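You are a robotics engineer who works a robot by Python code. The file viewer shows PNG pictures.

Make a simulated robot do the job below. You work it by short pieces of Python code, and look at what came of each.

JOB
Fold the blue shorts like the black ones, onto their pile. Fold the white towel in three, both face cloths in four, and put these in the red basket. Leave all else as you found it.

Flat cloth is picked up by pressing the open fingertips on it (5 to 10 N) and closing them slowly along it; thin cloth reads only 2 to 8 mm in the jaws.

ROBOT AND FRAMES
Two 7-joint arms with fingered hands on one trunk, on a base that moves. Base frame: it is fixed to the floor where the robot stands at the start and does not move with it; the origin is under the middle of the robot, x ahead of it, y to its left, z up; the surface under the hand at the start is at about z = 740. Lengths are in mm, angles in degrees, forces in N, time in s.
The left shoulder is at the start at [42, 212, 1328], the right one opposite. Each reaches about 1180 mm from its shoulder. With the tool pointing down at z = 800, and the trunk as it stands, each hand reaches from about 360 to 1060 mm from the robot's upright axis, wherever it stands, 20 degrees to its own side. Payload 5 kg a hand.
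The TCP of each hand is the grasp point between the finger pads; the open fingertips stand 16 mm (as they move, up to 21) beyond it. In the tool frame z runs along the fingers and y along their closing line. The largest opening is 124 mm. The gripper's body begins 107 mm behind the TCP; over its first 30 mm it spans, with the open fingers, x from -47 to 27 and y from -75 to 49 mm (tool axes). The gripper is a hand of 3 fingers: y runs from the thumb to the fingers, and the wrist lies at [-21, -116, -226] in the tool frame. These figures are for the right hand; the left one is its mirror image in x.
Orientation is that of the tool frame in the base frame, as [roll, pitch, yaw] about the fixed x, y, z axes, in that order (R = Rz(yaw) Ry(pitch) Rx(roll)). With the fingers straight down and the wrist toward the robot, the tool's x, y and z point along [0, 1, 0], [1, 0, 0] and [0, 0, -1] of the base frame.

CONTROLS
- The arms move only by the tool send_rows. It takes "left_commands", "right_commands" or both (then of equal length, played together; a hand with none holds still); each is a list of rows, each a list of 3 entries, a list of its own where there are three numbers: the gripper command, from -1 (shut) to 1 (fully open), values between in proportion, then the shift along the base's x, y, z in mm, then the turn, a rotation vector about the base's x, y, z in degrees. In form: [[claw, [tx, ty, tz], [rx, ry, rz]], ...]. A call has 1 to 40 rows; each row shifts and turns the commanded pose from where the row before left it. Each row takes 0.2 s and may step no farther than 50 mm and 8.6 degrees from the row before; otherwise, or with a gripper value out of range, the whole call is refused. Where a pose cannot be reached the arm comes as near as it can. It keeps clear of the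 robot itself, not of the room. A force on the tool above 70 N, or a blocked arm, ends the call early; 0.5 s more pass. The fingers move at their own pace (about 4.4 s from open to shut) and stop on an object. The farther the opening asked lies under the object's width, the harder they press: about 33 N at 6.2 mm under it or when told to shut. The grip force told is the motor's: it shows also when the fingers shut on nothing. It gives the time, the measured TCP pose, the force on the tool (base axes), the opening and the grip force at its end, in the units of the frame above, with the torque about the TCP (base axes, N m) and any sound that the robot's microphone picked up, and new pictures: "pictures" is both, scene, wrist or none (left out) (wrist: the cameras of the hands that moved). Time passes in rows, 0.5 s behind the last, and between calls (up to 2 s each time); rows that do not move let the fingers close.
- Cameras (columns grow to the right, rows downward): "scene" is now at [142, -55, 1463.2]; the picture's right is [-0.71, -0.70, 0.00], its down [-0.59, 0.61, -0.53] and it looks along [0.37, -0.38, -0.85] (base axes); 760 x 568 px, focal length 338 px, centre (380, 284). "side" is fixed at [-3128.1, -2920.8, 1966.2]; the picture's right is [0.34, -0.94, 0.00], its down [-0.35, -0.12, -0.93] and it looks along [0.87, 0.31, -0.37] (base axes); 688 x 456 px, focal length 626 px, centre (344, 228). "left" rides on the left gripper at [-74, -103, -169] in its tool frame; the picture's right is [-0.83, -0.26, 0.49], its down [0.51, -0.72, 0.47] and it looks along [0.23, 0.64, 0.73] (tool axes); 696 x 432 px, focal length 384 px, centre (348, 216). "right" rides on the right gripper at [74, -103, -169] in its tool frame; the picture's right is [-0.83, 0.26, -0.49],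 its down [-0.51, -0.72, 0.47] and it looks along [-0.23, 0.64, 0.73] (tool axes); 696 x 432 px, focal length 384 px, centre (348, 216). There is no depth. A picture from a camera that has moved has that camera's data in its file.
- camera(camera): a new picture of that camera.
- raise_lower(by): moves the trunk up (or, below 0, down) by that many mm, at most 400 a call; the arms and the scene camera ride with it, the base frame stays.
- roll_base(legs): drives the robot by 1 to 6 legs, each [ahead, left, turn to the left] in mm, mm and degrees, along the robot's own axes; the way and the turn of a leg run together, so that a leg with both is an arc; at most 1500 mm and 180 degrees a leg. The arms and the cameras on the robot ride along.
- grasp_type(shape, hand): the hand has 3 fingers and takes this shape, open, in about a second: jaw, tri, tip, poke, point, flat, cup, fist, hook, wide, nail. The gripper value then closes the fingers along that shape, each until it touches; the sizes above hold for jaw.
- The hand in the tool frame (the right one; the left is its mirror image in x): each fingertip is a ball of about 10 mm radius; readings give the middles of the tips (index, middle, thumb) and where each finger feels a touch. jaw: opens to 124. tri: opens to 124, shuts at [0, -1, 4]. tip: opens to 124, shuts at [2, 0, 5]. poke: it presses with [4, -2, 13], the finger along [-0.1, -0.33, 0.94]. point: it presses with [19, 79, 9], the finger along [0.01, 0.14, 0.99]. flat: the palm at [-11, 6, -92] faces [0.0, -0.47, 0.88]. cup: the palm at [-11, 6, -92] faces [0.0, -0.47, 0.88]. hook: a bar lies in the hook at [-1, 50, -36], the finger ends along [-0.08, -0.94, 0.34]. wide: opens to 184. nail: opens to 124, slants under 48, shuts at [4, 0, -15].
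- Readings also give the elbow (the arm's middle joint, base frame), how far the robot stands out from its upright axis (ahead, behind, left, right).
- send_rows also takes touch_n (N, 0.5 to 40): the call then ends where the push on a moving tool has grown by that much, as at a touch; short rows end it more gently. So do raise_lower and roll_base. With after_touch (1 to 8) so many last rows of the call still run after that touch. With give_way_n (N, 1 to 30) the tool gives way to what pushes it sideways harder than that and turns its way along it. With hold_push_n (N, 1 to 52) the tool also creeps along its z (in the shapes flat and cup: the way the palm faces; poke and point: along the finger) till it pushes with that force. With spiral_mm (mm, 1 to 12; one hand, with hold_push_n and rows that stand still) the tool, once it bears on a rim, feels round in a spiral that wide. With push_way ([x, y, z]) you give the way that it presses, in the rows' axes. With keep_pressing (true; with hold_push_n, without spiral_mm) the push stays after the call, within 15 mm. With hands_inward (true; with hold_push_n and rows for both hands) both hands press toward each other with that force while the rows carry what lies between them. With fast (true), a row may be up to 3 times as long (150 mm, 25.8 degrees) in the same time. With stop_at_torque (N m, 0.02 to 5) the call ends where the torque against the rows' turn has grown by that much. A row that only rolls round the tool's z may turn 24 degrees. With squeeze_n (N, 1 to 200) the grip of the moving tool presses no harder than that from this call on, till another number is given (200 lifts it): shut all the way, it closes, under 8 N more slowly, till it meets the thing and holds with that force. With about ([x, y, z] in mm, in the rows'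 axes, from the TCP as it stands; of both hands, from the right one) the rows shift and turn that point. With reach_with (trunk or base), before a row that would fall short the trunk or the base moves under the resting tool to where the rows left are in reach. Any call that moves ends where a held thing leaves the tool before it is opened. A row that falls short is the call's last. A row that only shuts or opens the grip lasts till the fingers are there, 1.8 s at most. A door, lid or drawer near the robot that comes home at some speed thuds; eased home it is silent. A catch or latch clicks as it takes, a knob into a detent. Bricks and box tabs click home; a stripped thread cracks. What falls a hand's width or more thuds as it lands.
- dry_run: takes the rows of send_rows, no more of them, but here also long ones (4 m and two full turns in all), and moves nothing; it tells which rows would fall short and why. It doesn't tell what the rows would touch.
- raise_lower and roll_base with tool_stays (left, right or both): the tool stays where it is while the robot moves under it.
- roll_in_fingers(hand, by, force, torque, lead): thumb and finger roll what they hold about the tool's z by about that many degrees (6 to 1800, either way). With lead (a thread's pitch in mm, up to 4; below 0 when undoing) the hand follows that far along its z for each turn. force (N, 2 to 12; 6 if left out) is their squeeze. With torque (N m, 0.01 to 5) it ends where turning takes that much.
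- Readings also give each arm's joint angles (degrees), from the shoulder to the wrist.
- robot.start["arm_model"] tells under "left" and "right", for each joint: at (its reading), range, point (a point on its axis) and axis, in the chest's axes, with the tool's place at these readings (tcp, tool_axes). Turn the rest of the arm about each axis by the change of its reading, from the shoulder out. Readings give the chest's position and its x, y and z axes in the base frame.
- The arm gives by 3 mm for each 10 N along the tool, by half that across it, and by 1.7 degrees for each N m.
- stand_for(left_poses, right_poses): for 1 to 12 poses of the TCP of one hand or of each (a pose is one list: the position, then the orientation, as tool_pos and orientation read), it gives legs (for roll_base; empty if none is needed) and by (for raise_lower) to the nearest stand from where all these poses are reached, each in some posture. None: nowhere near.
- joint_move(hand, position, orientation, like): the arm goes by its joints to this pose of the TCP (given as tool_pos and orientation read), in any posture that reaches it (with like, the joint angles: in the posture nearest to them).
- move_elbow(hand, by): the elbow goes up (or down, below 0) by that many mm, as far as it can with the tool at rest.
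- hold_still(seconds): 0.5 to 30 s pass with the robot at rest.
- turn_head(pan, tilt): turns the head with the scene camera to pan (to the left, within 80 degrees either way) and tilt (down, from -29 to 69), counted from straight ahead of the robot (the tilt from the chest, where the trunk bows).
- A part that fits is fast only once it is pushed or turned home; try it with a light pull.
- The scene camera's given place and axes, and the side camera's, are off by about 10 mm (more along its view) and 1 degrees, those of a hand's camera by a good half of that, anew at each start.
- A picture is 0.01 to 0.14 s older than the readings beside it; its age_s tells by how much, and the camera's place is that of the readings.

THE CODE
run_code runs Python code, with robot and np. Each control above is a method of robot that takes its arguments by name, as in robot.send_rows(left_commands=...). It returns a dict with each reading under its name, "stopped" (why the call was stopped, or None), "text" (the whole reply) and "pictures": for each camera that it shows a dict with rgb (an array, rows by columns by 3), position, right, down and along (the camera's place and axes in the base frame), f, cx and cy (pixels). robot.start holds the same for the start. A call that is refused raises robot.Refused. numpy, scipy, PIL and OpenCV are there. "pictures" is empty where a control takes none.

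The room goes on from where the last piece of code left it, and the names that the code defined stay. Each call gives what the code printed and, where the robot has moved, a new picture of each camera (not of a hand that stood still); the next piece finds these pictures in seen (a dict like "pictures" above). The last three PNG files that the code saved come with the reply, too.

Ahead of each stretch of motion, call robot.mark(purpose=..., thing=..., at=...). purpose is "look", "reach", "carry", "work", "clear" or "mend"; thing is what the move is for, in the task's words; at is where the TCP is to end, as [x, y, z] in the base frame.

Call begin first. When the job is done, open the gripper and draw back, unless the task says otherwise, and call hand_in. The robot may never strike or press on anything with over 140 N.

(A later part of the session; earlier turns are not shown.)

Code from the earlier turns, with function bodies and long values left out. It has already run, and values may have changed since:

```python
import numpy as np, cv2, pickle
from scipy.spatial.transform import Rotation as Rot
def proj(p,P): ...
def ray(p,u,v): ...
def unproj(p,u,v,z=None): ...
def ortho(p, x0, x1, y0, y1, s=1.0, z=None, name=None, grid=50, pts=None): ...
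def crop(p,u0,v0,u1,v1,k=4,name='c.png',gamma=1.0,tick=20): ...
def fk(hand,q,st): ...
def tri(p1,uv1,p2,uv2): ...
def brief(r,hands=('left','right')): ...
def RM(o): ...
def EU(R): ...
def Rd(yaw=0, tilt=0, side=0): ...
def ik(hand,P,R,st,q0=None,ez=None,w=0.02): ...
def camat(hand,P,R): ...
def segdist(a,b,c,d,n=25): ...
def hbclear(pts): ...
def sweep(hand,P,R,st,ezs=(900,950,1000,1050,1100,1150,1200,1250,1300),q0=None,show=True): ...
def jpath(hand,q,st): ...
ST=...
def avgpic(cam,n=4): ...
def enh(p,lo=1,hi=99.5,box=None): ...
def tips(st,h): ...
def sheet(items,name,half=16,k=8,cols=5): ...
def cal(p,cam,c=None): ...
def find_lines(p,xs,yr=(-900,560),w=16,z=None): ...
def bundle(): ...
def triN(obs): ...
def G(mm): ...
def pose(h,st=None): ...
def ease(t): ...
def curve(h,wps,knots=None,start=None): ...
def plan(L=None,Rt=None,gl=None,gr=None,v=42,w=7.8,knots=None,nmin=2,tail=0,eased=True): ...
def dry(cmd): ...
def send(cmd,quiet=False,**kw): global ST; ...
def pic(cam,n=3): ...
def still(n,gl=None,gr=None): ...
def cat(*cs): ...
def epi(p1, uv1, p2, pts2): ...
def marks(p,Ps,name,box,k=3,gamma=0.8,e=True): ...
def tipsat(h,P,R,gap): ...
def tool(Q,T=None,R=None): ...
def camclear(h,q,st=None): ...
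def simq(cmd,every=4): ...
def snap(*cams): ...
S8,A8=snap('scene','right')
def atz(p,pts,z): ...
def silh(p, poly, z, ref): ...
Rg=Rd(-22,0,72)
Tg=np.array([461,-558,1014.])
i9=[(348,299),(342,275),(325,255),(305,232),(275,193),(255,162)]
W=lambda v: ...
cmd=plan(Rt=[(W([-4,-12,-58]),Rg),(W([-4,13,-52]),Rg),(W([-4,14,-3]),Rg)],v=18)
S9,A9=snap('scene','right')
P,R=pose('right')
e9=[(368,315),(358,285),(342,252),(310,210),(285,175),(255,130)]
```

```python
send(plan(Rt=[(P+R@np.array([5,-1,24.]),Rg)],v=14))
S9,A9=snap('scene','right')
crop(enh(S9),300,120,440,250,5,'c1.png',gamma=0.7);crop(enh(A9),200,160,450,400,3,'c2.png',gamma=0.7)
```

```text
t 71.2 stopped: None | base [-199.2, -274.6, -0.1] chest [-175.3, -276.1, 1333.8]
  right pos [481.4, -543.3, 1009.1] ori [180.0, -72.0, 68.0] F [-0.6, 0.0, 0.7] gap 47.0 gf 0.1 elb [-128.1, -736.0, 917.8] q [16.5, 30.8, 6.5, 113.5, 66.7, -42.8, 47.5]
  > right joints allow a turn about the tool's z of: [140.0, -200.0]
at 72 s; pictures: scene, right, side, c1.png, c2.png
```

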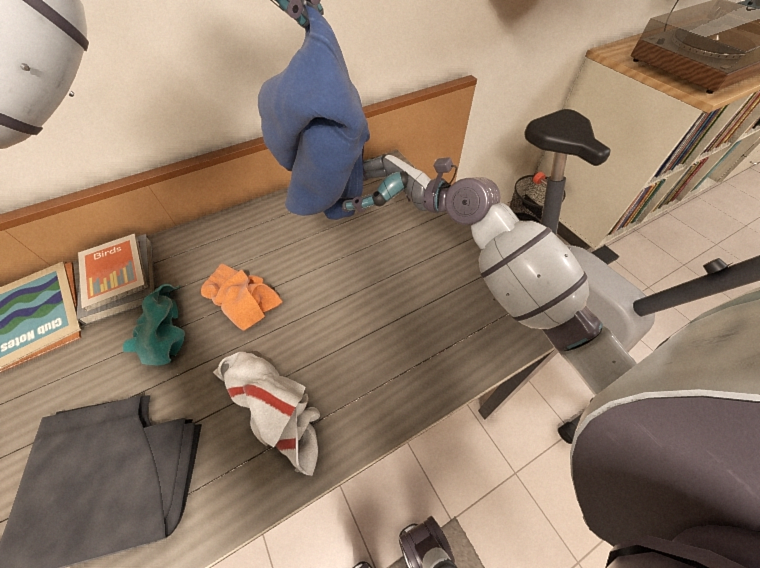

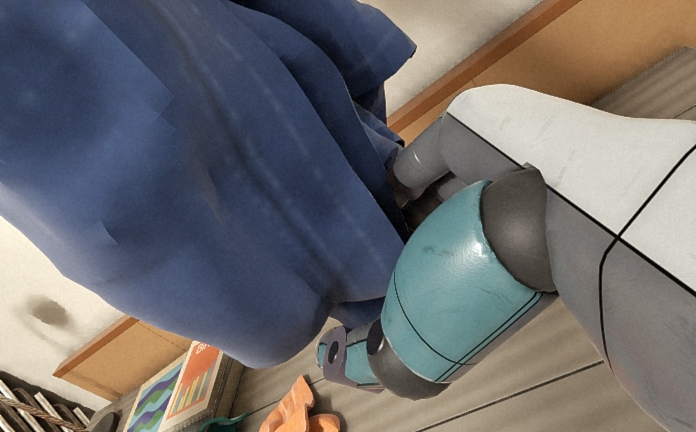

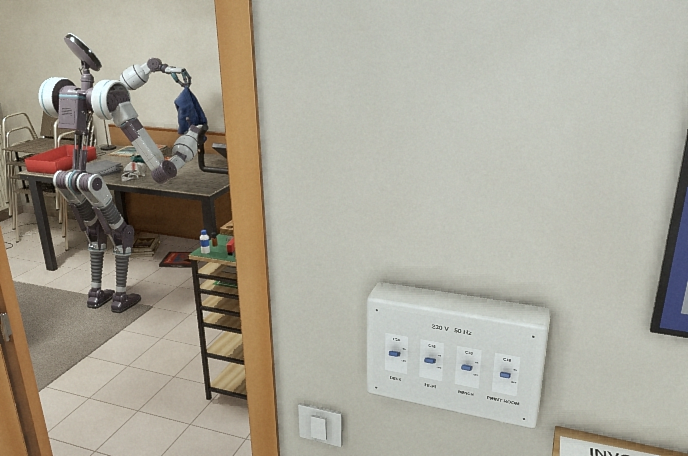

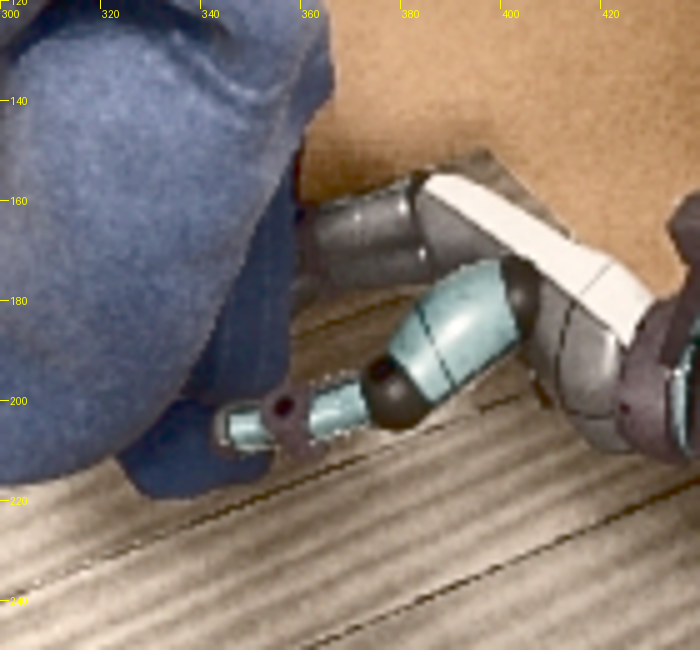

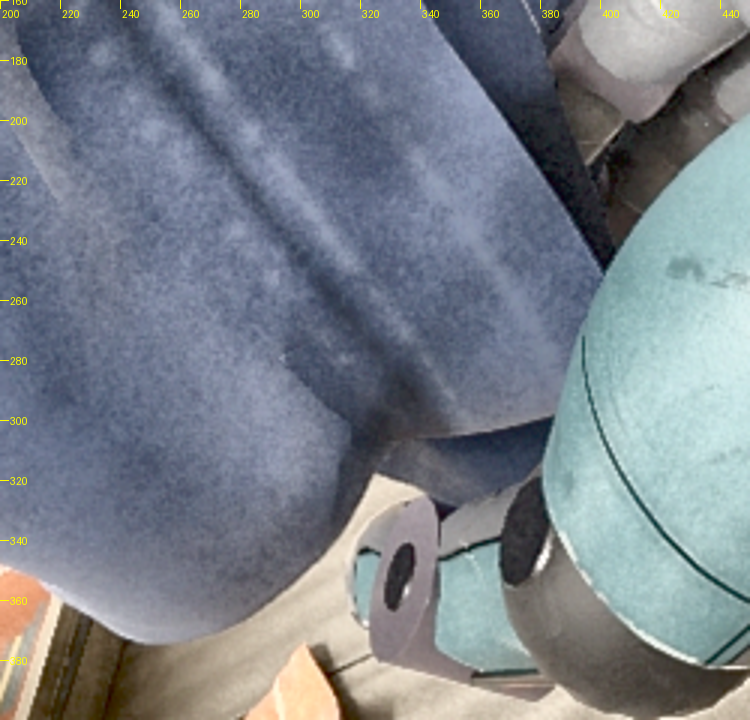

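```python
P,R=pose('right')
for uv in [(335,305),(380,299)]:
    d=ray(A9,*uv);o=tool(A9['position'],P,R);dt=d@R
    print(uv,[(o+dt*(yy-o[1])/dt[1]).round().tolist() for yy in (0,8,16)])
send(cat(plan(Rt=[(P+R@np.array([8,4,-2.]),Rg)],v=8,gr=-1),still(1,gr=-1)))
print(ST['right_fingertips'])
```

```text
(335, 305) [[2.0, 0.0, 25.0], [-4.0, 8.0, 39.0], [-9.0, 16.0, 54.0]]
(380, 299) [[-11.0, 0.0, -5.0], [-17.0, 8.0, 8.0], [-23.0, 16.0, 20.0]]
t 74.4 stopped: None | base [-199.2, -274.6, -0.1] chest [-175.4, -276.2, 1333.8]
  right pos [485.0, -544.7, 1017.1] ori [-179.7, -72.0, 67.7] F [-0.7, -0.3, 0.1] gap 27.0 gf 0.1 elb [-121.9, -738.2, 919.9] q [17.4, 31.1, 6.5, 113.5, 66.4, -43.5, 48.3]
  > right joints allow a turn about the tool's z of: [130.0, -200.0]
[[8.1, 22.7, 4.8], [-14.9, 20.0, 5.2], [-0.1, -24.5, 3.7]]
at 74 s; pictures: scene, right, side
```

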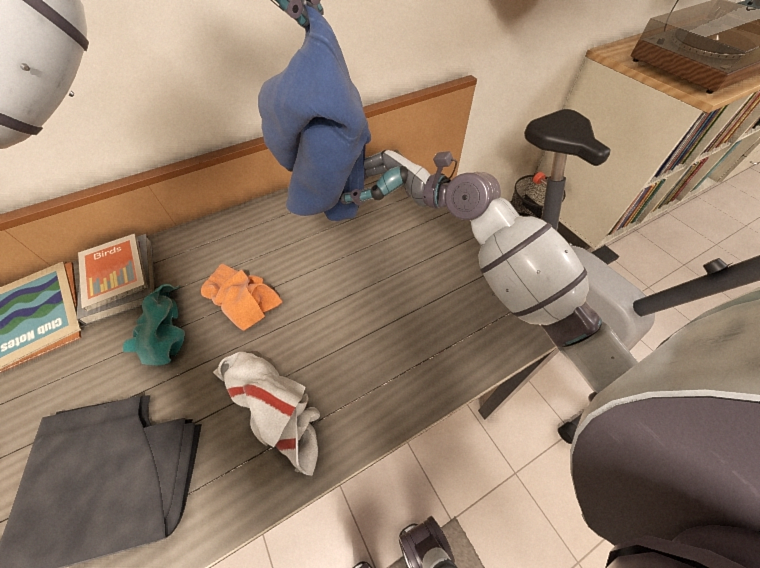

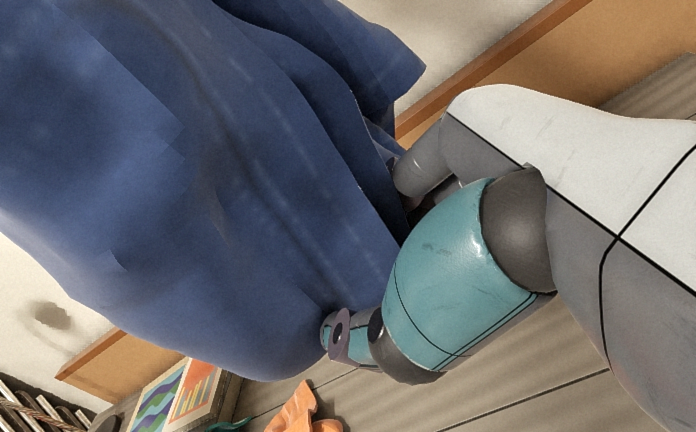

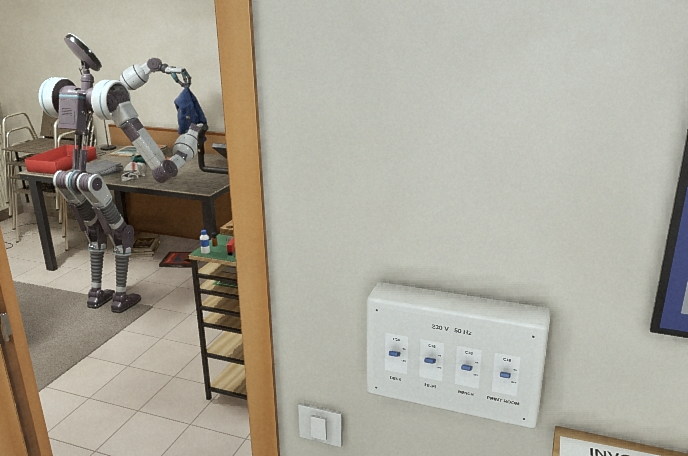

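```python
ST=robot.hold_still(seconds=0.5);brief(ST);print(ST['right_fingertips'])
S9,A9=snap('scene','right')
crop(enh(S9),300,120,440,250,4,'c1.png',gamma=0.7);crop(enh(A9),220,180,450,400,3,'c2.png',gamma=0.7)
```

```text
t 77.3 stopped: None | base [-199.2, -274.6, -0.1] chest [-175.3, -276.2, 1333.8]
  left pos [520.1, -530.0, 1310.5] ori [152.1, 0.4, 15.5] F [0.3, 0.3, -2.4] gap 0.0 gf 33.0 elb [307.9, 19.1, 1238.1] q [94.0, 13.7, -55.1, 89.6, 82.2, -56.1, -6.8]
  right pos [485.0, -544.7, 1017.0] ori [-179.7, -72.0, 67.7] F [-0.7, -0.3, 0.0] gap 0.0 gf 32.9 elb [-121.9, -738.2, 919.9] q [17.4, 31.1, 6.5, 113.5, 66.4, -43.4, 48.3]
[[8.1, 5.7, 5.4], [-16.1, -0.5, 4.2], [0.6, -11.0, 4.8]]
at 78 s; pictures: scene, right, side, c1.png, c2.png
```

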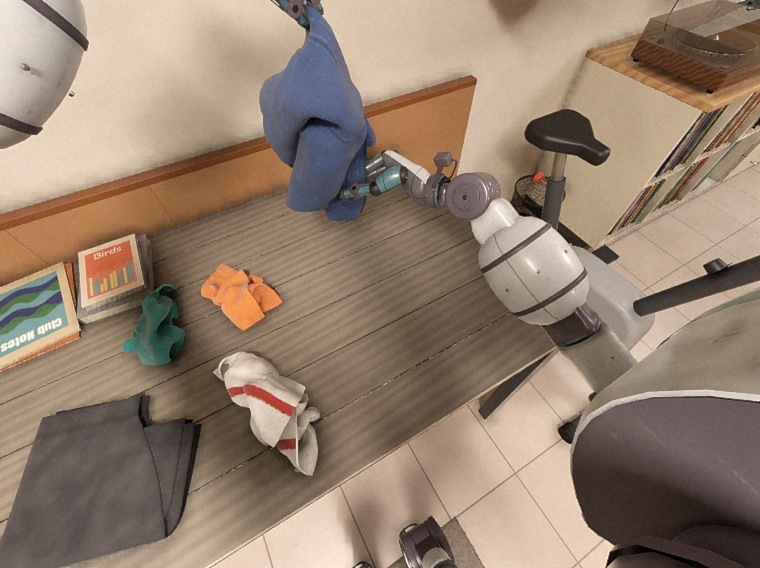

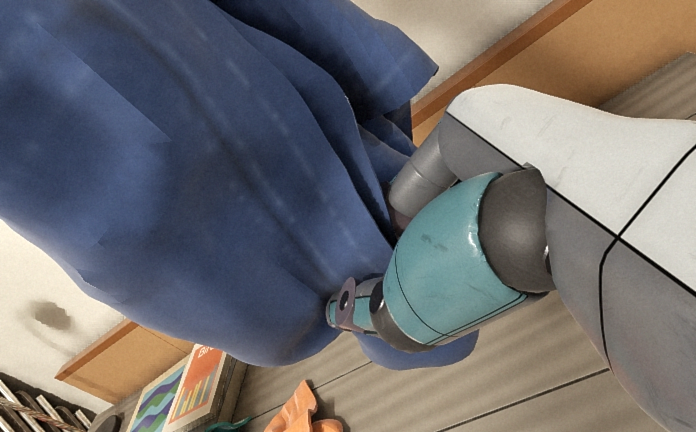

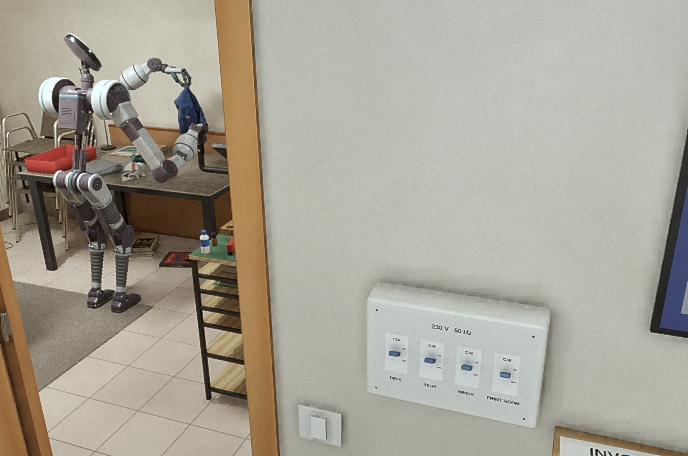

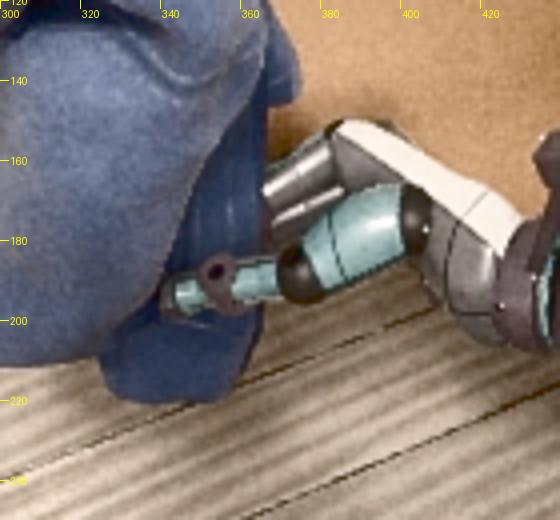

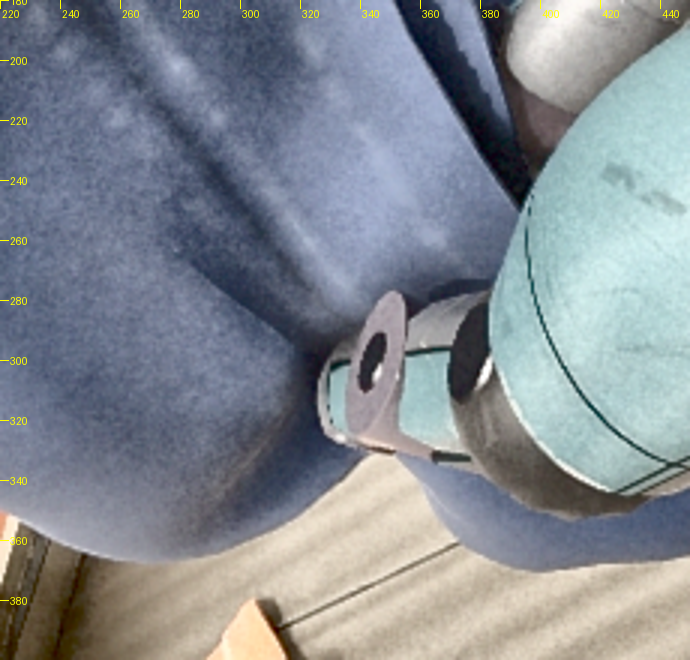

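```python
robot.mark(purpose='work',thing='blue shorts',at=[510,-330,1240])
cmd=plan(L=[((520,-430,1315),Rd(-45,32)),((510,-345,1240),Rd(-10,35))],Rt=[((495,-610,1110),Rd(-8,15,40)),((510,-630,1240),Rd(10,35))],knots=[0,.5,1],v=30,w=6,tail=3)
simq(cmd,6)
def gaps(cmd):
    Pl=pose('left')[0]+np.cumsum([r_[1] for r_ in cmd['left_commands']],0);Pr=pose('right')[0]+np.cumsum([r_[1] for r_ in cmd['right_commands']],0)
    return np.linalg.norm(Pl-Pr,axis=1).round()
print(gaps(cmd))
send(cmd)
```

```text
left 5 [ 520. -477. 1314.] [ 92.  20. -55. 102.  64. -56.  15.] 0.0 elb [ 293.   74. 1228.] hb 999 cam 86
   left 11 [ 518. -399. 1303.] [ 88.  25. -54. 116.  34. -72.  44.] 0.0 elb [ 272.  109. 1198.] hb 982 cam 92
   left 17 [ 510. -346. 1242.] [ 82.  25. -59. 123.  11. -90.  60.] 0.0 elb [ 258.  107. 1155.] hb 923 cam 86
   left 21 [ 510. -345. 1240.] [ 82.  25. -59. 123.  11. -90.  60.] 0.0 elb [ 257.  106. 1154.] hb 922 cam 86
   right 5 [ 490. -585. 1060.] [ 22.  41.   6. 114.  66. -49.  42.] 0.0 elb [ -93. -806.  974.] hb 277 cam 87
   right 11 [ 500. -620. 1151.] [ 33.  53.   2. 119.  58. -57.  34.] 0.0 elb [ -48. -871. 1060.] hb 242 cam 96
   right 17 [ 510. -630. 1238.] [ 43.  58.  -4. 124.  45. -60.  27.] 0.0 elb [ -15. -891. 1109.] hb 247 cam 97
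   right 21 [ 510. -630. 1240.] [ 43.  58.  -4. 124.  45. -60.  27.] 0.0 elb [ -14. -891. 1110.] hb 247 cam 97
[295. 293. 290. 286. 281. 278. 276. 275. 274. 274. 272. 269. 268. 269.
 272. 276. 281. 284. 285. 285. 285. 285.]
t 82.9 stopped: None | base [-199.2, -274.6, -0.1] chest [-175.2, -276.3, 1333.5]
  left pos [509.7, -345.6, 1239.8] ori [145.2, -0.3, 79.6] F [-0.3, -0.6, -1.7] gap 0.0 gf 33.2 elb [260.1, 110.8, 1164.0] q [83.8, 25.3, -60.4, 123.3, 11.7, -89.8, 61.0]
  right pos [510.3, -630.6, 1240.0] ori [144.8, 0.1, 100.1] F [-0.3, 0.5, -0.4] gap 0.0 gf 33.2 elb [-15.2, -891.0, 1110.0] q [42.8, 57.7, -4.3, 124.4, 44.8, -59.5, 26.7]
  > left joints allow a turn about the tool's z of: [250.0, -70.0]
  > right joints allow a turn about the tool's z of: [70.0, -210.0]
at 83 s; pictures: scene, right, left, side
```

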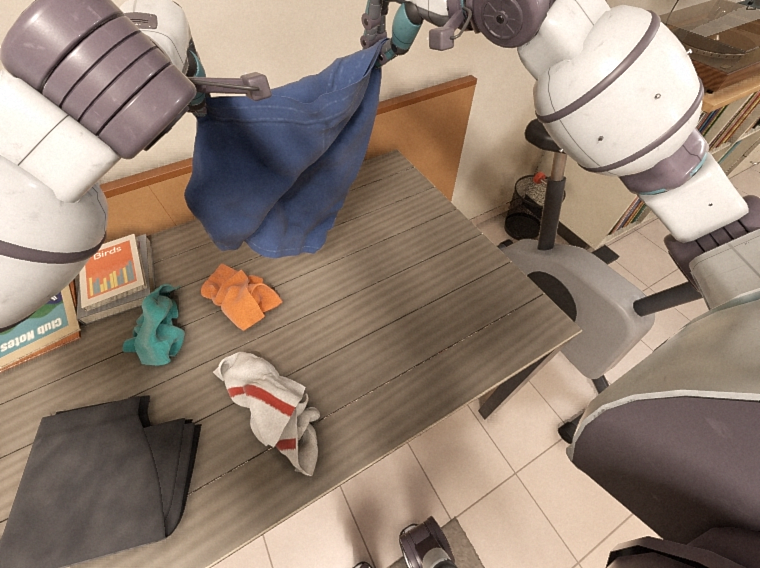

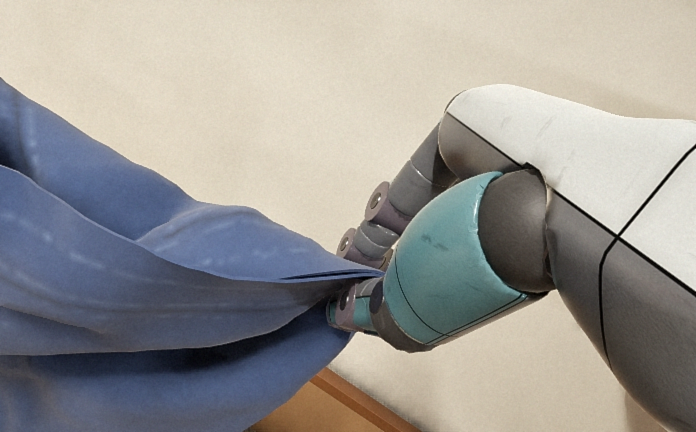

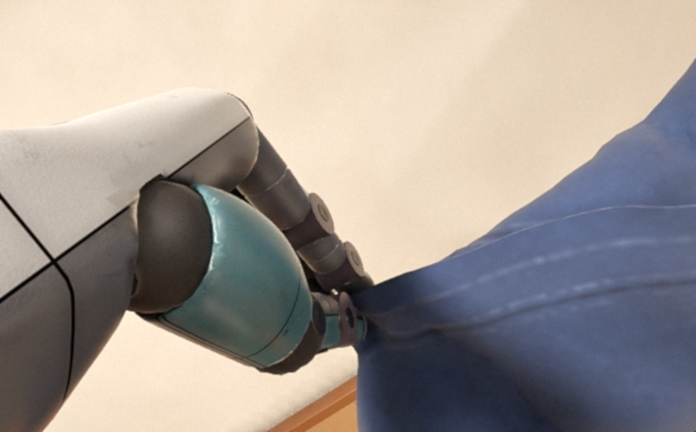

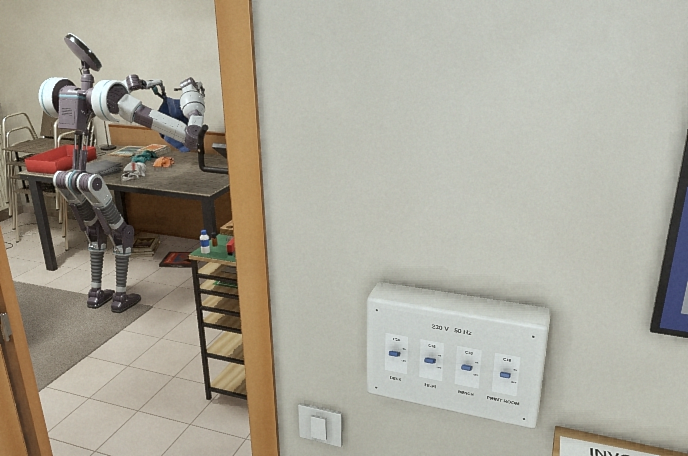

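```python
robot.mark(purpose='work',thing='blue shorts',at=[510,-290,1240])
ST=robot.send_rows(left_commands=[[-1,[0,5,0],[0,0,0]]]*13,touch_n=2.0);brief(ST)
print(np.linalg.norm(pose('left')[0]-pose('right')[0]))
S10,=snap('scene')
crop(enh(S10),140,20,420,290,3,'c1.png',gamma=0.7)
```

```text
t 85.2 stopped: stopped in row 7 (left hand): the force on the tool changed by as much as was asked; the commanded pose now lies on the row's line, as far along as the tool got | base [-199.2, -274.7, -0.1] chest [-175.1, -276.7, 1333.4]
  left pos [510.6, -320.5, 1240.2] ori [145.2, -0.3, 79.6] F [-0.2, -1.8, -1.9] gap 0.0 gf 32.7 elb [249.2, 135.9, 1164.9] q [83.2, 28.5, -59.2, 124.8, 13.2, -88.3, 60.7]
  right pos [510.5, -630.4, 1239.5] ori [144.8, 0.1, 100.1] F [-0.3, 1.8, -0.7] gap 0.0 gf 32.9 elb [-15.1, -891.0, 1109.0] q [42.8, 57.6, -4.3, 124.4, 44.7, -59.6, 26.8]
  > left joints allow a turn about the tool's z of: [250.0, -80.0]
  > stopped in row 7 (left hand): the force on the tool changed by as much as was asked; the commanded pose now lies on the row's line, as far along as the tool got
309.90080671079255
at 86 s; pictures: scene, left, side, c1.png
```

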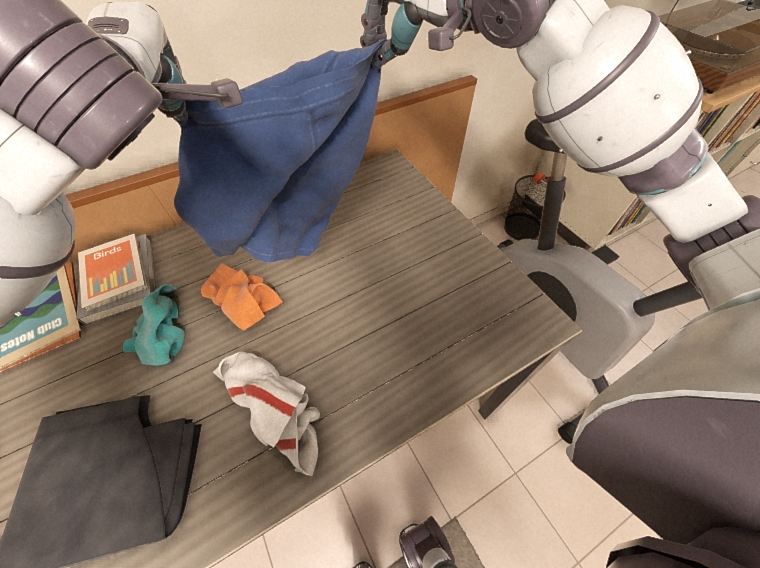

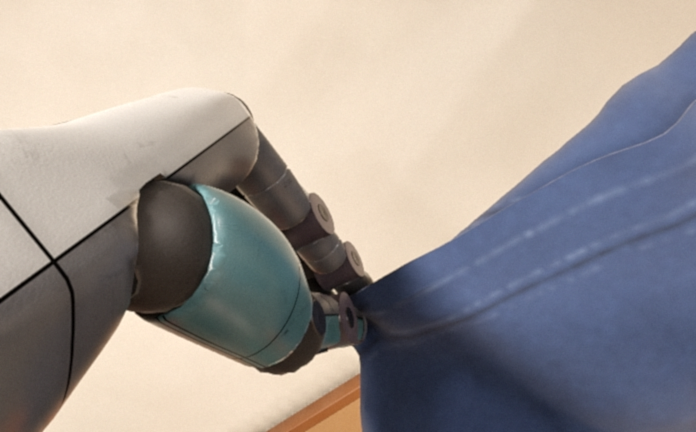

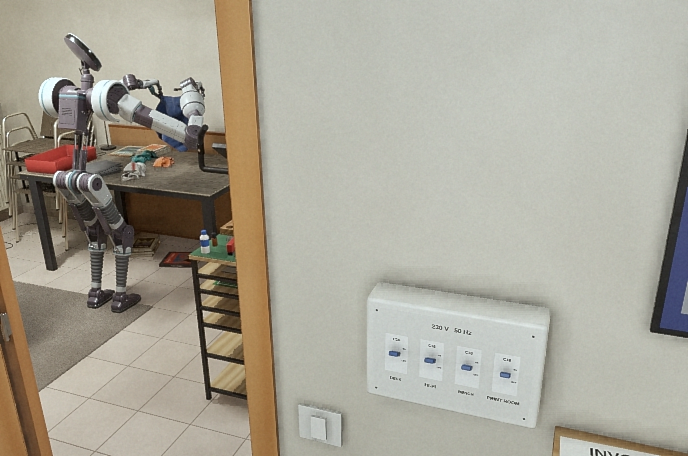

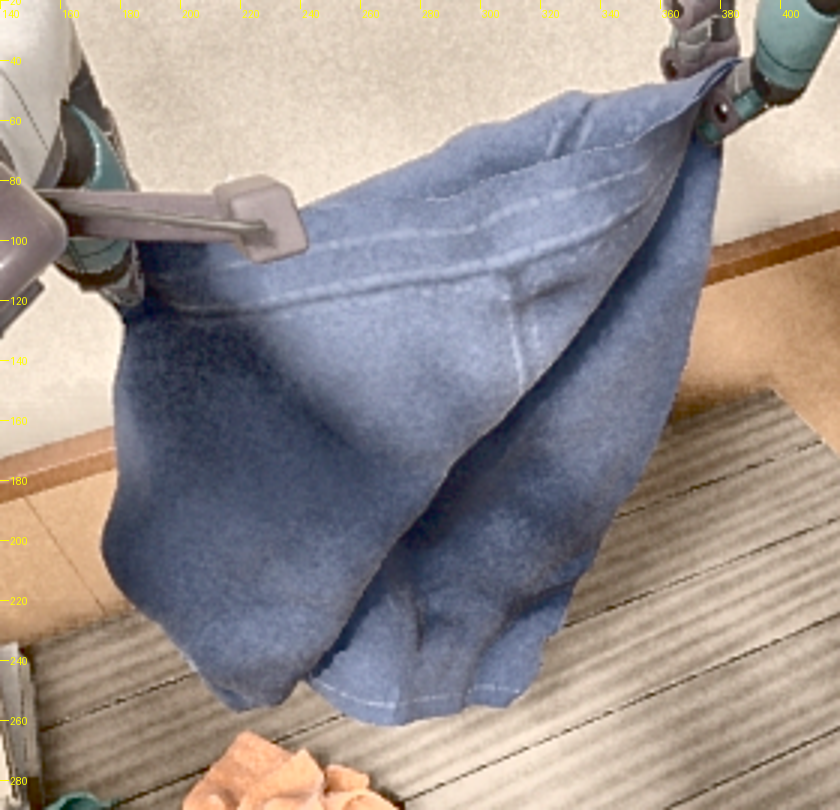

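```python
S10,A10,L10=snap('scene','right','left')
crop(enh(A10),0,60,440,432,2,'c1.png',gamma=0.7)
sd=robot.camera(camera='side')['pictures']['side']
crop(sd,140,70,215,160,9,'c2.png',gamma=0.6,tick=10)
for uv in [(310,110),(331,51),(265,261),(311,254),(218,256),(174,203)]:
    d=ray(S10,*uv);print(uv,[(S10['position']+d*(xx-S10['position'][0])/d[0]).round().tolist() for xx in (470,510,550)])
```

```text
(310, 110) [[470.0, -488.0, 1199.0], [510.0, -502.0, 1177.0], [550.0, -516.0, 1156.0]]
(331, 51) [[470.0, -534.0, 1269.0], [510.0, -551.0, 1253.0], [550.0, -569.0, 1238.0]]
(265, 261) [[470.0, -336.0, 929.0], [510.0, -337.0, 886.0], [550.0, -339.0, 844.0]]
(311, 254) [[470.0, -432.0, 893.0], [510.0, -441.0, 847.0], [550.0, -450.0, 801.0]]
(218, 256) [[470.0, -263.0, 990.0], [510.0, -259.0, 952.0], [550.0, -255.0, 914.0]]
(174, 203) [[470.0, -250.0, 1123.0], [510.0, -244.0, 1095.0], [550.0, -239.0, 1068.0]]
at 88 s; pictures: c1.png, c2.png
```

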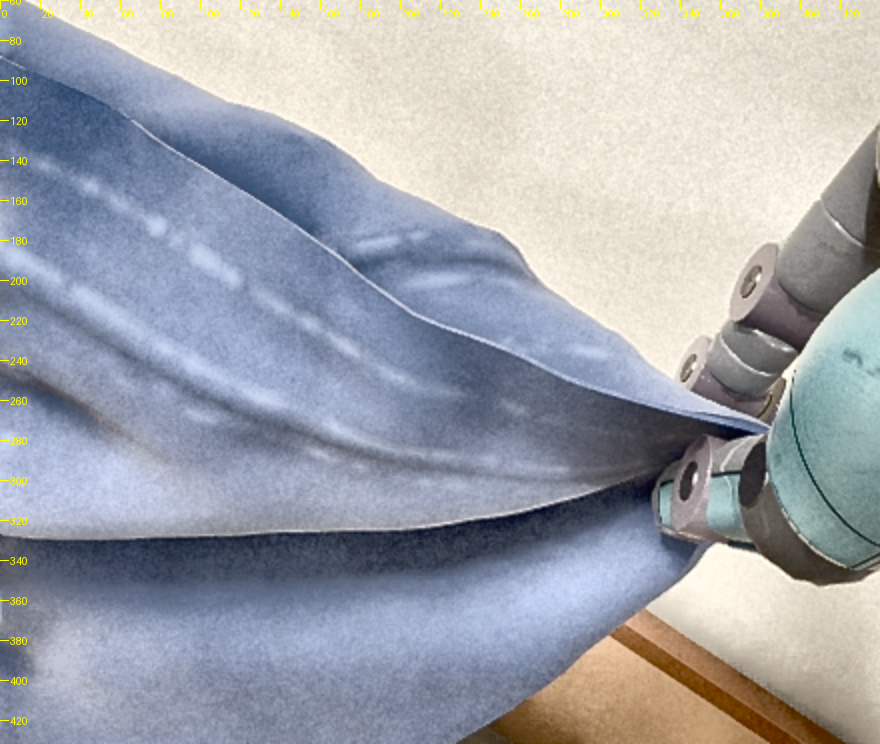

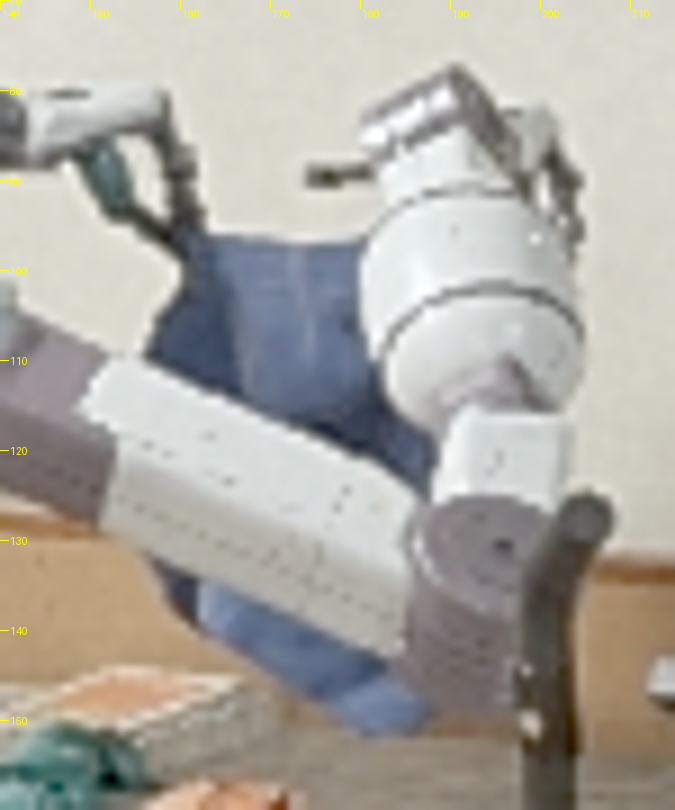

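```python
def shifted(st,dx,dy,dh=0):
    s=dict(st);b=np.array(st['robot x, y, heading'][:2]+[0]);Rz=Rot.from_euler('z',dh,degrees=True).as_matrix()
    f=lambda P:(b+Rz@(np.array(P)-b)+[dx,dy,0]).tolist()
    s['chest position']=f(st['chest position']);s['chest axes']=(np.array(st['chest axes'])@Rz.T).tolist()
    for h in ('left','right'):
        s[h+'_tool_pos']=f(st[h+'_tool_pos']);s[h+'_orientation']=EU(Rz@RM(st[h+'_orientation'])).tolist()
    return s
def laydown(yc,half,xa,xb,za=1150,tilt=30):
    w=lambda s:[((xa,yc+s*half,za),Rd(-10*s,35)),((xb+60,yc+s*half,805),Rd(-10*s,tilt)),((xb,yc+s*half,772),Rd(-10*s,tilt))]
    return plan(L=w(1),Rt=w(-1),v=34)
ST_=ST
for dx,dy in ((70,-110),(100,-140)):
    ST=shifted(ST_,dx,dy);print(dx,dy);simq(laydown(-615,153,820,385),8)
ST=ST_
```

```text
70 -110
   left 7 [ 698. -445. 1216.] [ 84.  25. -60. 107.  12. -75.  58.] 0.0 elb [ 332.   -3. 1166.] hb 895 cam 78
   left 15 [ 816. -462. 1132.] [ 83.  18. -63.  85.   8. -58.  57.] 0.0 elb [ 343.  -56. 1148.] hb 895 cam 72
   left 23 [ 684. -462.  983.] [ 68.  24. -67. 101.  -5. -64.  66.] 0.0 elb [ 271.  -13. 1051.] hb 895 cam 62
   left 31 [ 478. -462.  827.] [ 49.  28. -75. 115. -27. -71.  77.] 0.0 elb [150.  22. 959.] hb 811 cam 50
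   left 39 [ 386. -462.  773.] [ 41.  30. -80. 117. -37. -73.  81.] 0.0 elb [ 93.  30. 932.] hb 765 cam 45
   left 40 [ 385. -462.  772.] [ 41.  30. -80. 117. -37. -73.  81.] 0.0 elb [ 92.  30. 932.] hb 764 cam 45
   right 7 [ 698. -753. 1216.] [ 55.  49. -15. 107.  43. -55.  17.] 0.0 elb [ 135. -955. 1096.] hb 332 cam 89
   right 15 [ 816. -768. 1131.] [ 62.  41. -22.  85.  44. -44.   5.] 0.0 elb [ 196. -900. 1084.] hb 389 cam 84
   right 23 [ 684. -768.  983.] [ 36.  46. -14. 101.  37. -37.  13.] 0.0 elb [  53. -935. 1016.] hb 287 cam 94
   right 31 [ 478. -768.  827.] [ -0.  44.   0. 115.  27. -24.  16.] 0.0 elb [-159. -928.  986.] hb 138 cam 99
   right 39 [ 386. -768.  773.] [-14.  40.   4. 117.  23. -16.  14.] 0.0 elb [-246. -909.  998.] hb 151 cam 99
   right 40 [ 385. -768.  772.] [-14.  40.   4. 117.  23. -16.  14.] 0.0 elb [-247. -908.  998.] hb 151 cam 99
100 -140
   left 7 [ 730. -461. 1209.] [ 83.  26. -60. 108.  12. -73.  58.] 0.0 elb [ 356.  -21. 1163.] hb 869 cam 78
   left 15 [ 804. -462. 1106.] [ 79.  24. -62.  94.   7. -60.  59.] 0.0 elb [ 349.  -44. 1126.] hb 869 cam 71
   left 23 [ 643. -462.  947.] [ 62.  29. -67. 111. -10. -66.  69.] 0.0 elb [ 256.    0. 1026.] hb 869 cam 59
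   left 31 [ 446. -462.  805.] [ 43.  33. -77. 120. -32. -72.  79.] 0.0 elb [134.  26. 952.] hb 794 cam 48
   left 38 [ 385. -462.  772.] [ 38.  34. -80. 121. -40. -73.  82.] 0.0 elb [ 96.  30. 938.] hb 764 cam 44
   right 7 [ 730. -769. 1209.] [ 55.  48. -16. 107.  41. -55.  18.] 0.0 elb [ 170. -978. 1089.] hb 346 cam 90
   right 15 [ 804. -768. 1106.] [ 55.  42. -20.  94.  39. -45.  12.] 0.0 elb [ 194. -937. 1059.] hb 374 cam 89
   right 23 [ 643. -768.  948.] [ 25.  46. -10. 111.  29. -37.  20.] 0.0 elb [  20. -966.  995.] hb 247 cam 99
   right 31 [ 446. -768.  805.] [ -9.  40.   2. 120.  18. -23.  20.] 0.0 elb [-187. -938.  984.] hb 121 cam 98
   right 38 [ 385. -768.  772.] [-18.  37.   4. 121.  16. -16.  18.] 0.0 elb [-245. -920.  997.] hb 139 cam 98
at 88 s; pictures: none, as the robot has not moved
```

```python
robot.mark(purpose='work',thing='blue shorts',at=[400,-462,775])
ST=robot.roll_base(legs=[[65,-85,0]]);brief(ST)
cmd=laydown(-615,153,820,400,za=1165,tilt=26)
if dry(cmd):
    send(cmd)
    S11=pic('scene',2)
    ortho(S11,250,920,-940,-280,1.4,z=748,name='o.png')
```

```text
t 89.7 stopped: None | base [-134.1, -362.7, -0.0] chest [-110.7, -362.0, 1333.4]
  left pos [574.3, -405.9, 1240.0] ori [145.2, -0.3, 79.7] F [-0.3, -1.9, -1.9] gap 0.0 gf 33.4 elb [312.9, 50.0, 1165.2] q [83.2, 28.5, -59.3, 124.9, 13.2, -88.3, 60.7]
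  right pos [574.5, -715.6, 1239.7] ori [144.8, 0.1, 100.1] F [0.2, 2.0, -0.6] gap 0.0 gf 32.9 elb [50.1, -977.0, 1109.1] q [42.8, 57.6, -4.3, 124.4, 44.7, -59.6, 26.7]
41 rows: every row is in reach
t 98.8 stopped: None | base [-134.1, -362.7, -0.0] chest [-110.5, -362.1, 1332.9]
  left pos [400.2, -462.6, 773.3] ori [154.0, 0.2, 79.8] F [0.7, -0.8, 0.0] gap 0.0 gf 32.9 elb [119.9, 29.0, 935.1] q [45.1, 26.3, -80.3, 114.3, -29.5, -74.6, 79.0]
  right pos [400.1, -768.1, 772.0] ori [154.2, -0.1, 99.9] F [0.1, 0.6, 0.2] gap 0.0 gf 33.1 elb [-220.0, -914.2, 1014.0] q [-10.7, 45.2, 3.1, 114.5, 27.3, -19.7, 15.4]
  > left joints allow a turn about the tool's z of: [120.0, -130.0]
  > right joints allow a turn about the tool's z of: [50.0, -30.0]
at 99 s; pictures: scene, right, left, side, o.png
```

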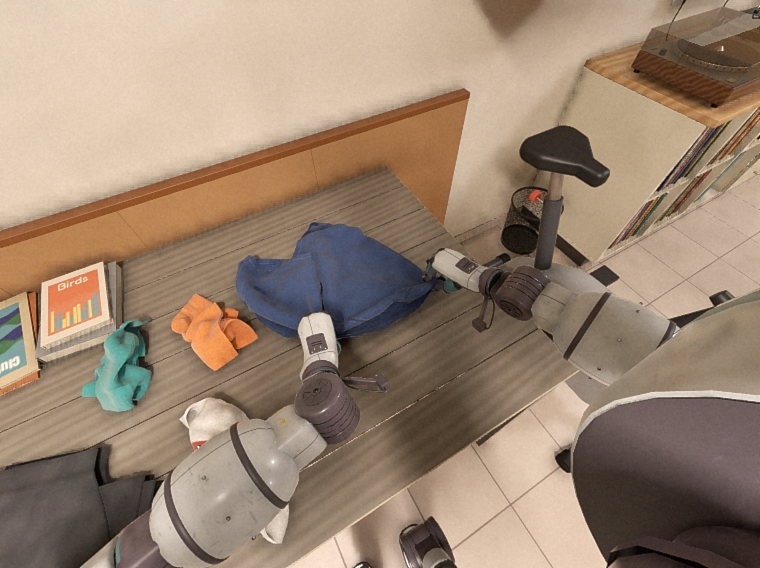

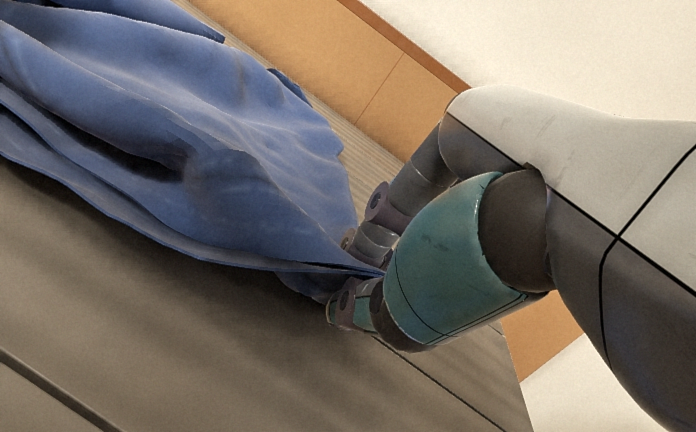

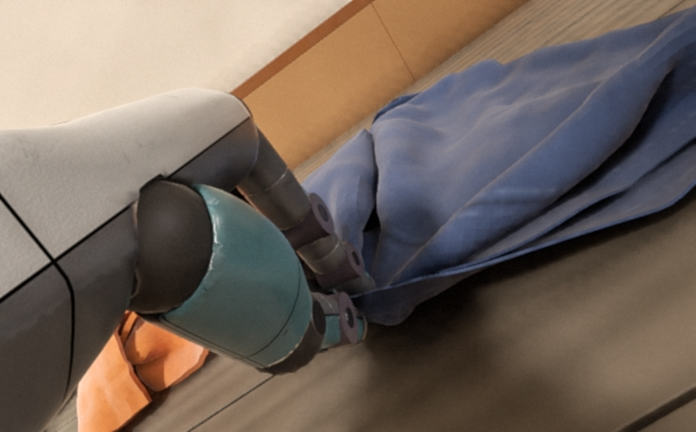

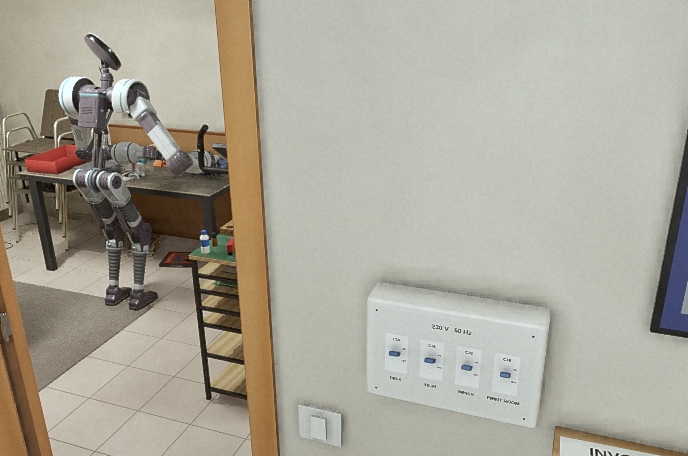

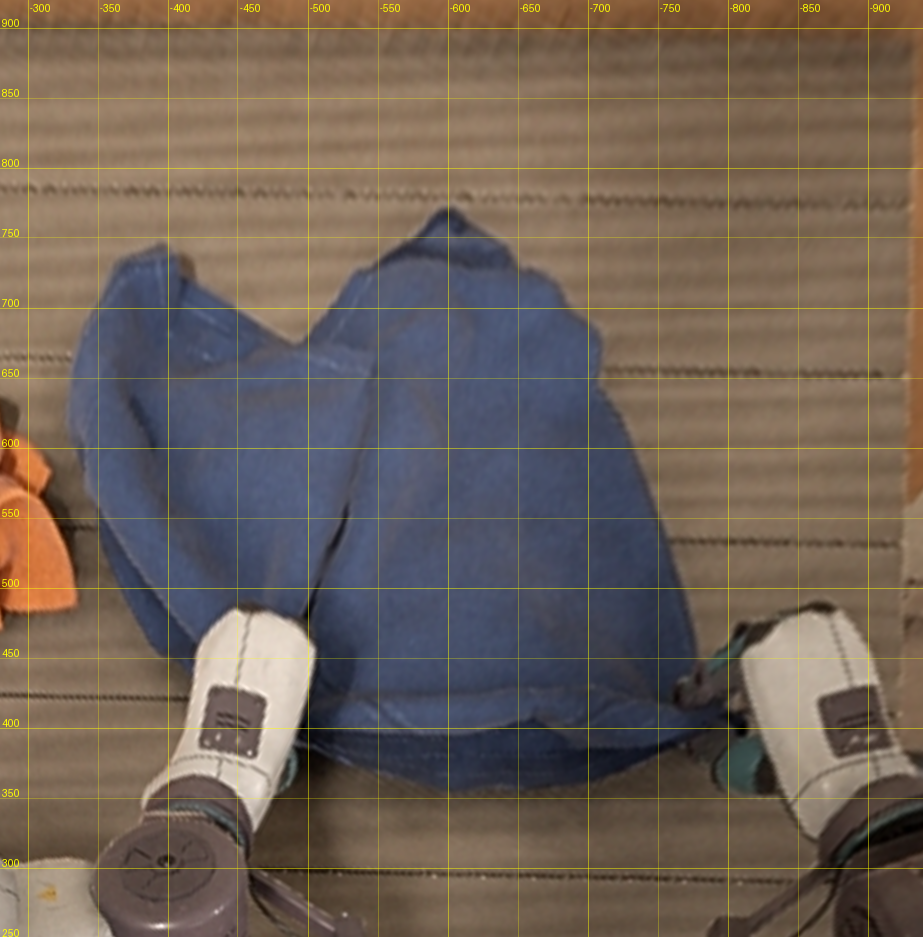

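```python
robot.mark(purpose='mend',thing='blue shorts',at=[398,-468,771])
P,R=pose('left')
send(cat(plan(L=[(P+[0,-6,-2],R)],v=5),still(2,gl=G(36))))
S12,L12=snap('scene','left')
crop(enh(L12),230,120,600,400,3,'c1.png',gamma=0.7)
```

```text
t 100.5 stopped: None | base [-134.1, -362.7, -0.0] chest [-110.5, -362.1, 1332.9]
  left pos [400.4, -467.8, 769.8] ori [154.1, 0.1, 79.9] F [0.0, 0.1, -0.4] gap 37.0 gf 0.1 elb [120.0, 23.8, 932.9] q [45.0, 25.6, -80.3, 113.6, -29.8, -74.6, 79.0]
  > left joints allow a turn about the tool's z of: [120.0, -130.0]
at 101 s; pictures: scene, left, side, c1.png
```

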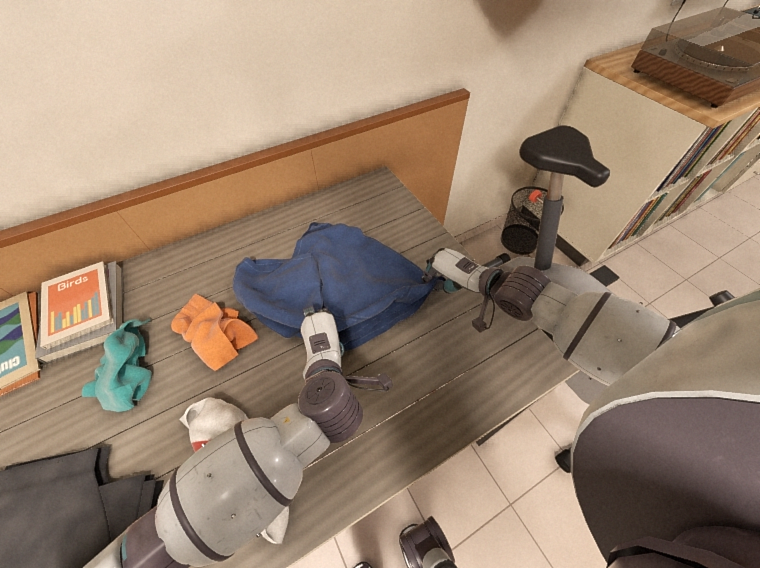

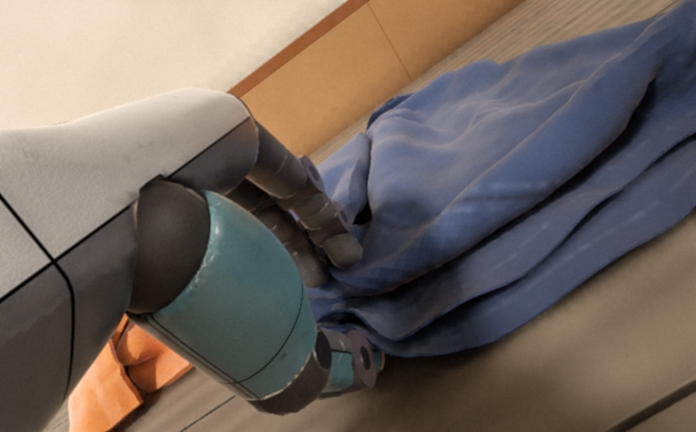

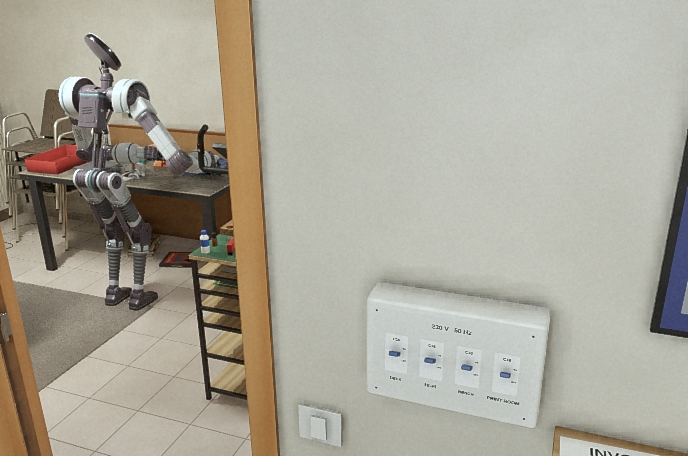

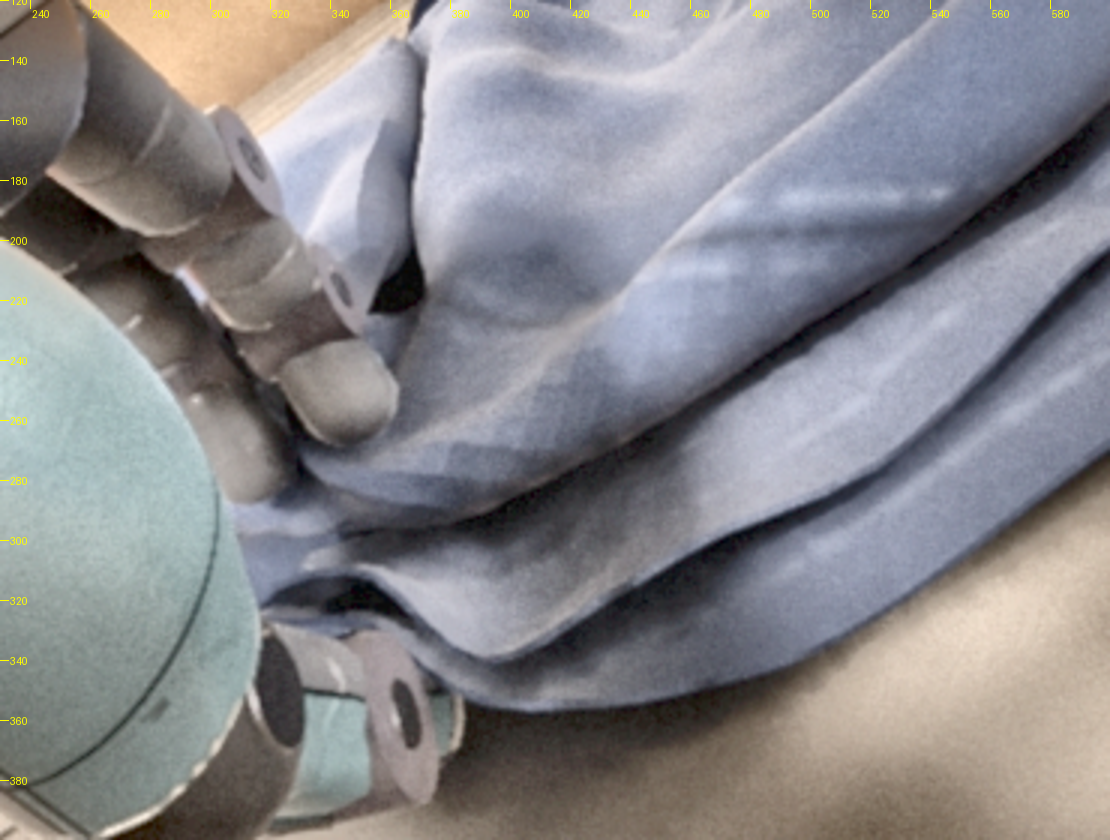

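```python
P,R=pose('left')
print(ST['left_fingertips'],proj(L12,tips(ST,'left'))[0].round(),proj(L12,P)[0].round())
for nm,uv in [('fold edge',(335,277)),('fold edge',(375,292)),('band top edge',(345,311)),('band top edge',(325,316)),('band low edge',(340,325)),('band edge',(395,339)),('low edge',(410,357))]:
    print(nm,uv,[tool(unproj(L12,*uv,z),P,R).round().tolist() for z in (750,760,770,780)])
ortho(S12,300,800,-830,-300,1.7,z=755,name='o.png')
```

```text
[[-9.1, 28.4, 4.8], [15.2, 28.4, 5.1], [-0.1, -30.0, 4.3]] [[346. 251.]
 [313. 270.]
 [360. 351.]] [341. 296.]
fold edge (335, 277) [[18.0, 42.0, 42.0], [11.0, 30.0, 26.0], [4.0, 19.0, 9.0], [-3.0, 7.0, -8.0]]
fold edge (375, 292) [[-11.0, 7.0, 25.0], [-16.0, -2.0, 10.0], [-21.0, -10.0, -5.0], [-26.0, -19.0, -21.0]]
band top edge (345, 311) [[10.0, 4.0, 24.0], [4.0, -4.0, 9.0], [-3.0, -12.0, -6.0], [-9.0, -21.0, -22.0]]
band top edge (325, 316) [[25.0, 9.0, 26.0], [18.0, 0.0, 11.0], [10.0, -8.0, -4.0], [2.0, -17.0, -20.0]]
band low edge (340, 325) [[14.0, -4.0, 20.0], [7.0, -12.0, 5.0], [0.0, -20.0, -10.0], [-6.0, -28.0, -25.0]]
band edge (395, 339) [[-18.0, -32.0, 7.0], [-23.0, -37.0, -7.0], [-27.0, -43.0, -21.0], [-31.0, -48.0, -35.0]]
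low edge (410, 357) [[-24.0, -45.0, 0.0], [-28.0, -49.0, -13.0], [-32.0, -54.0, -26.0], [-36.0, -58.0, -40.0]]
at 101 s; pictures: o.png
```

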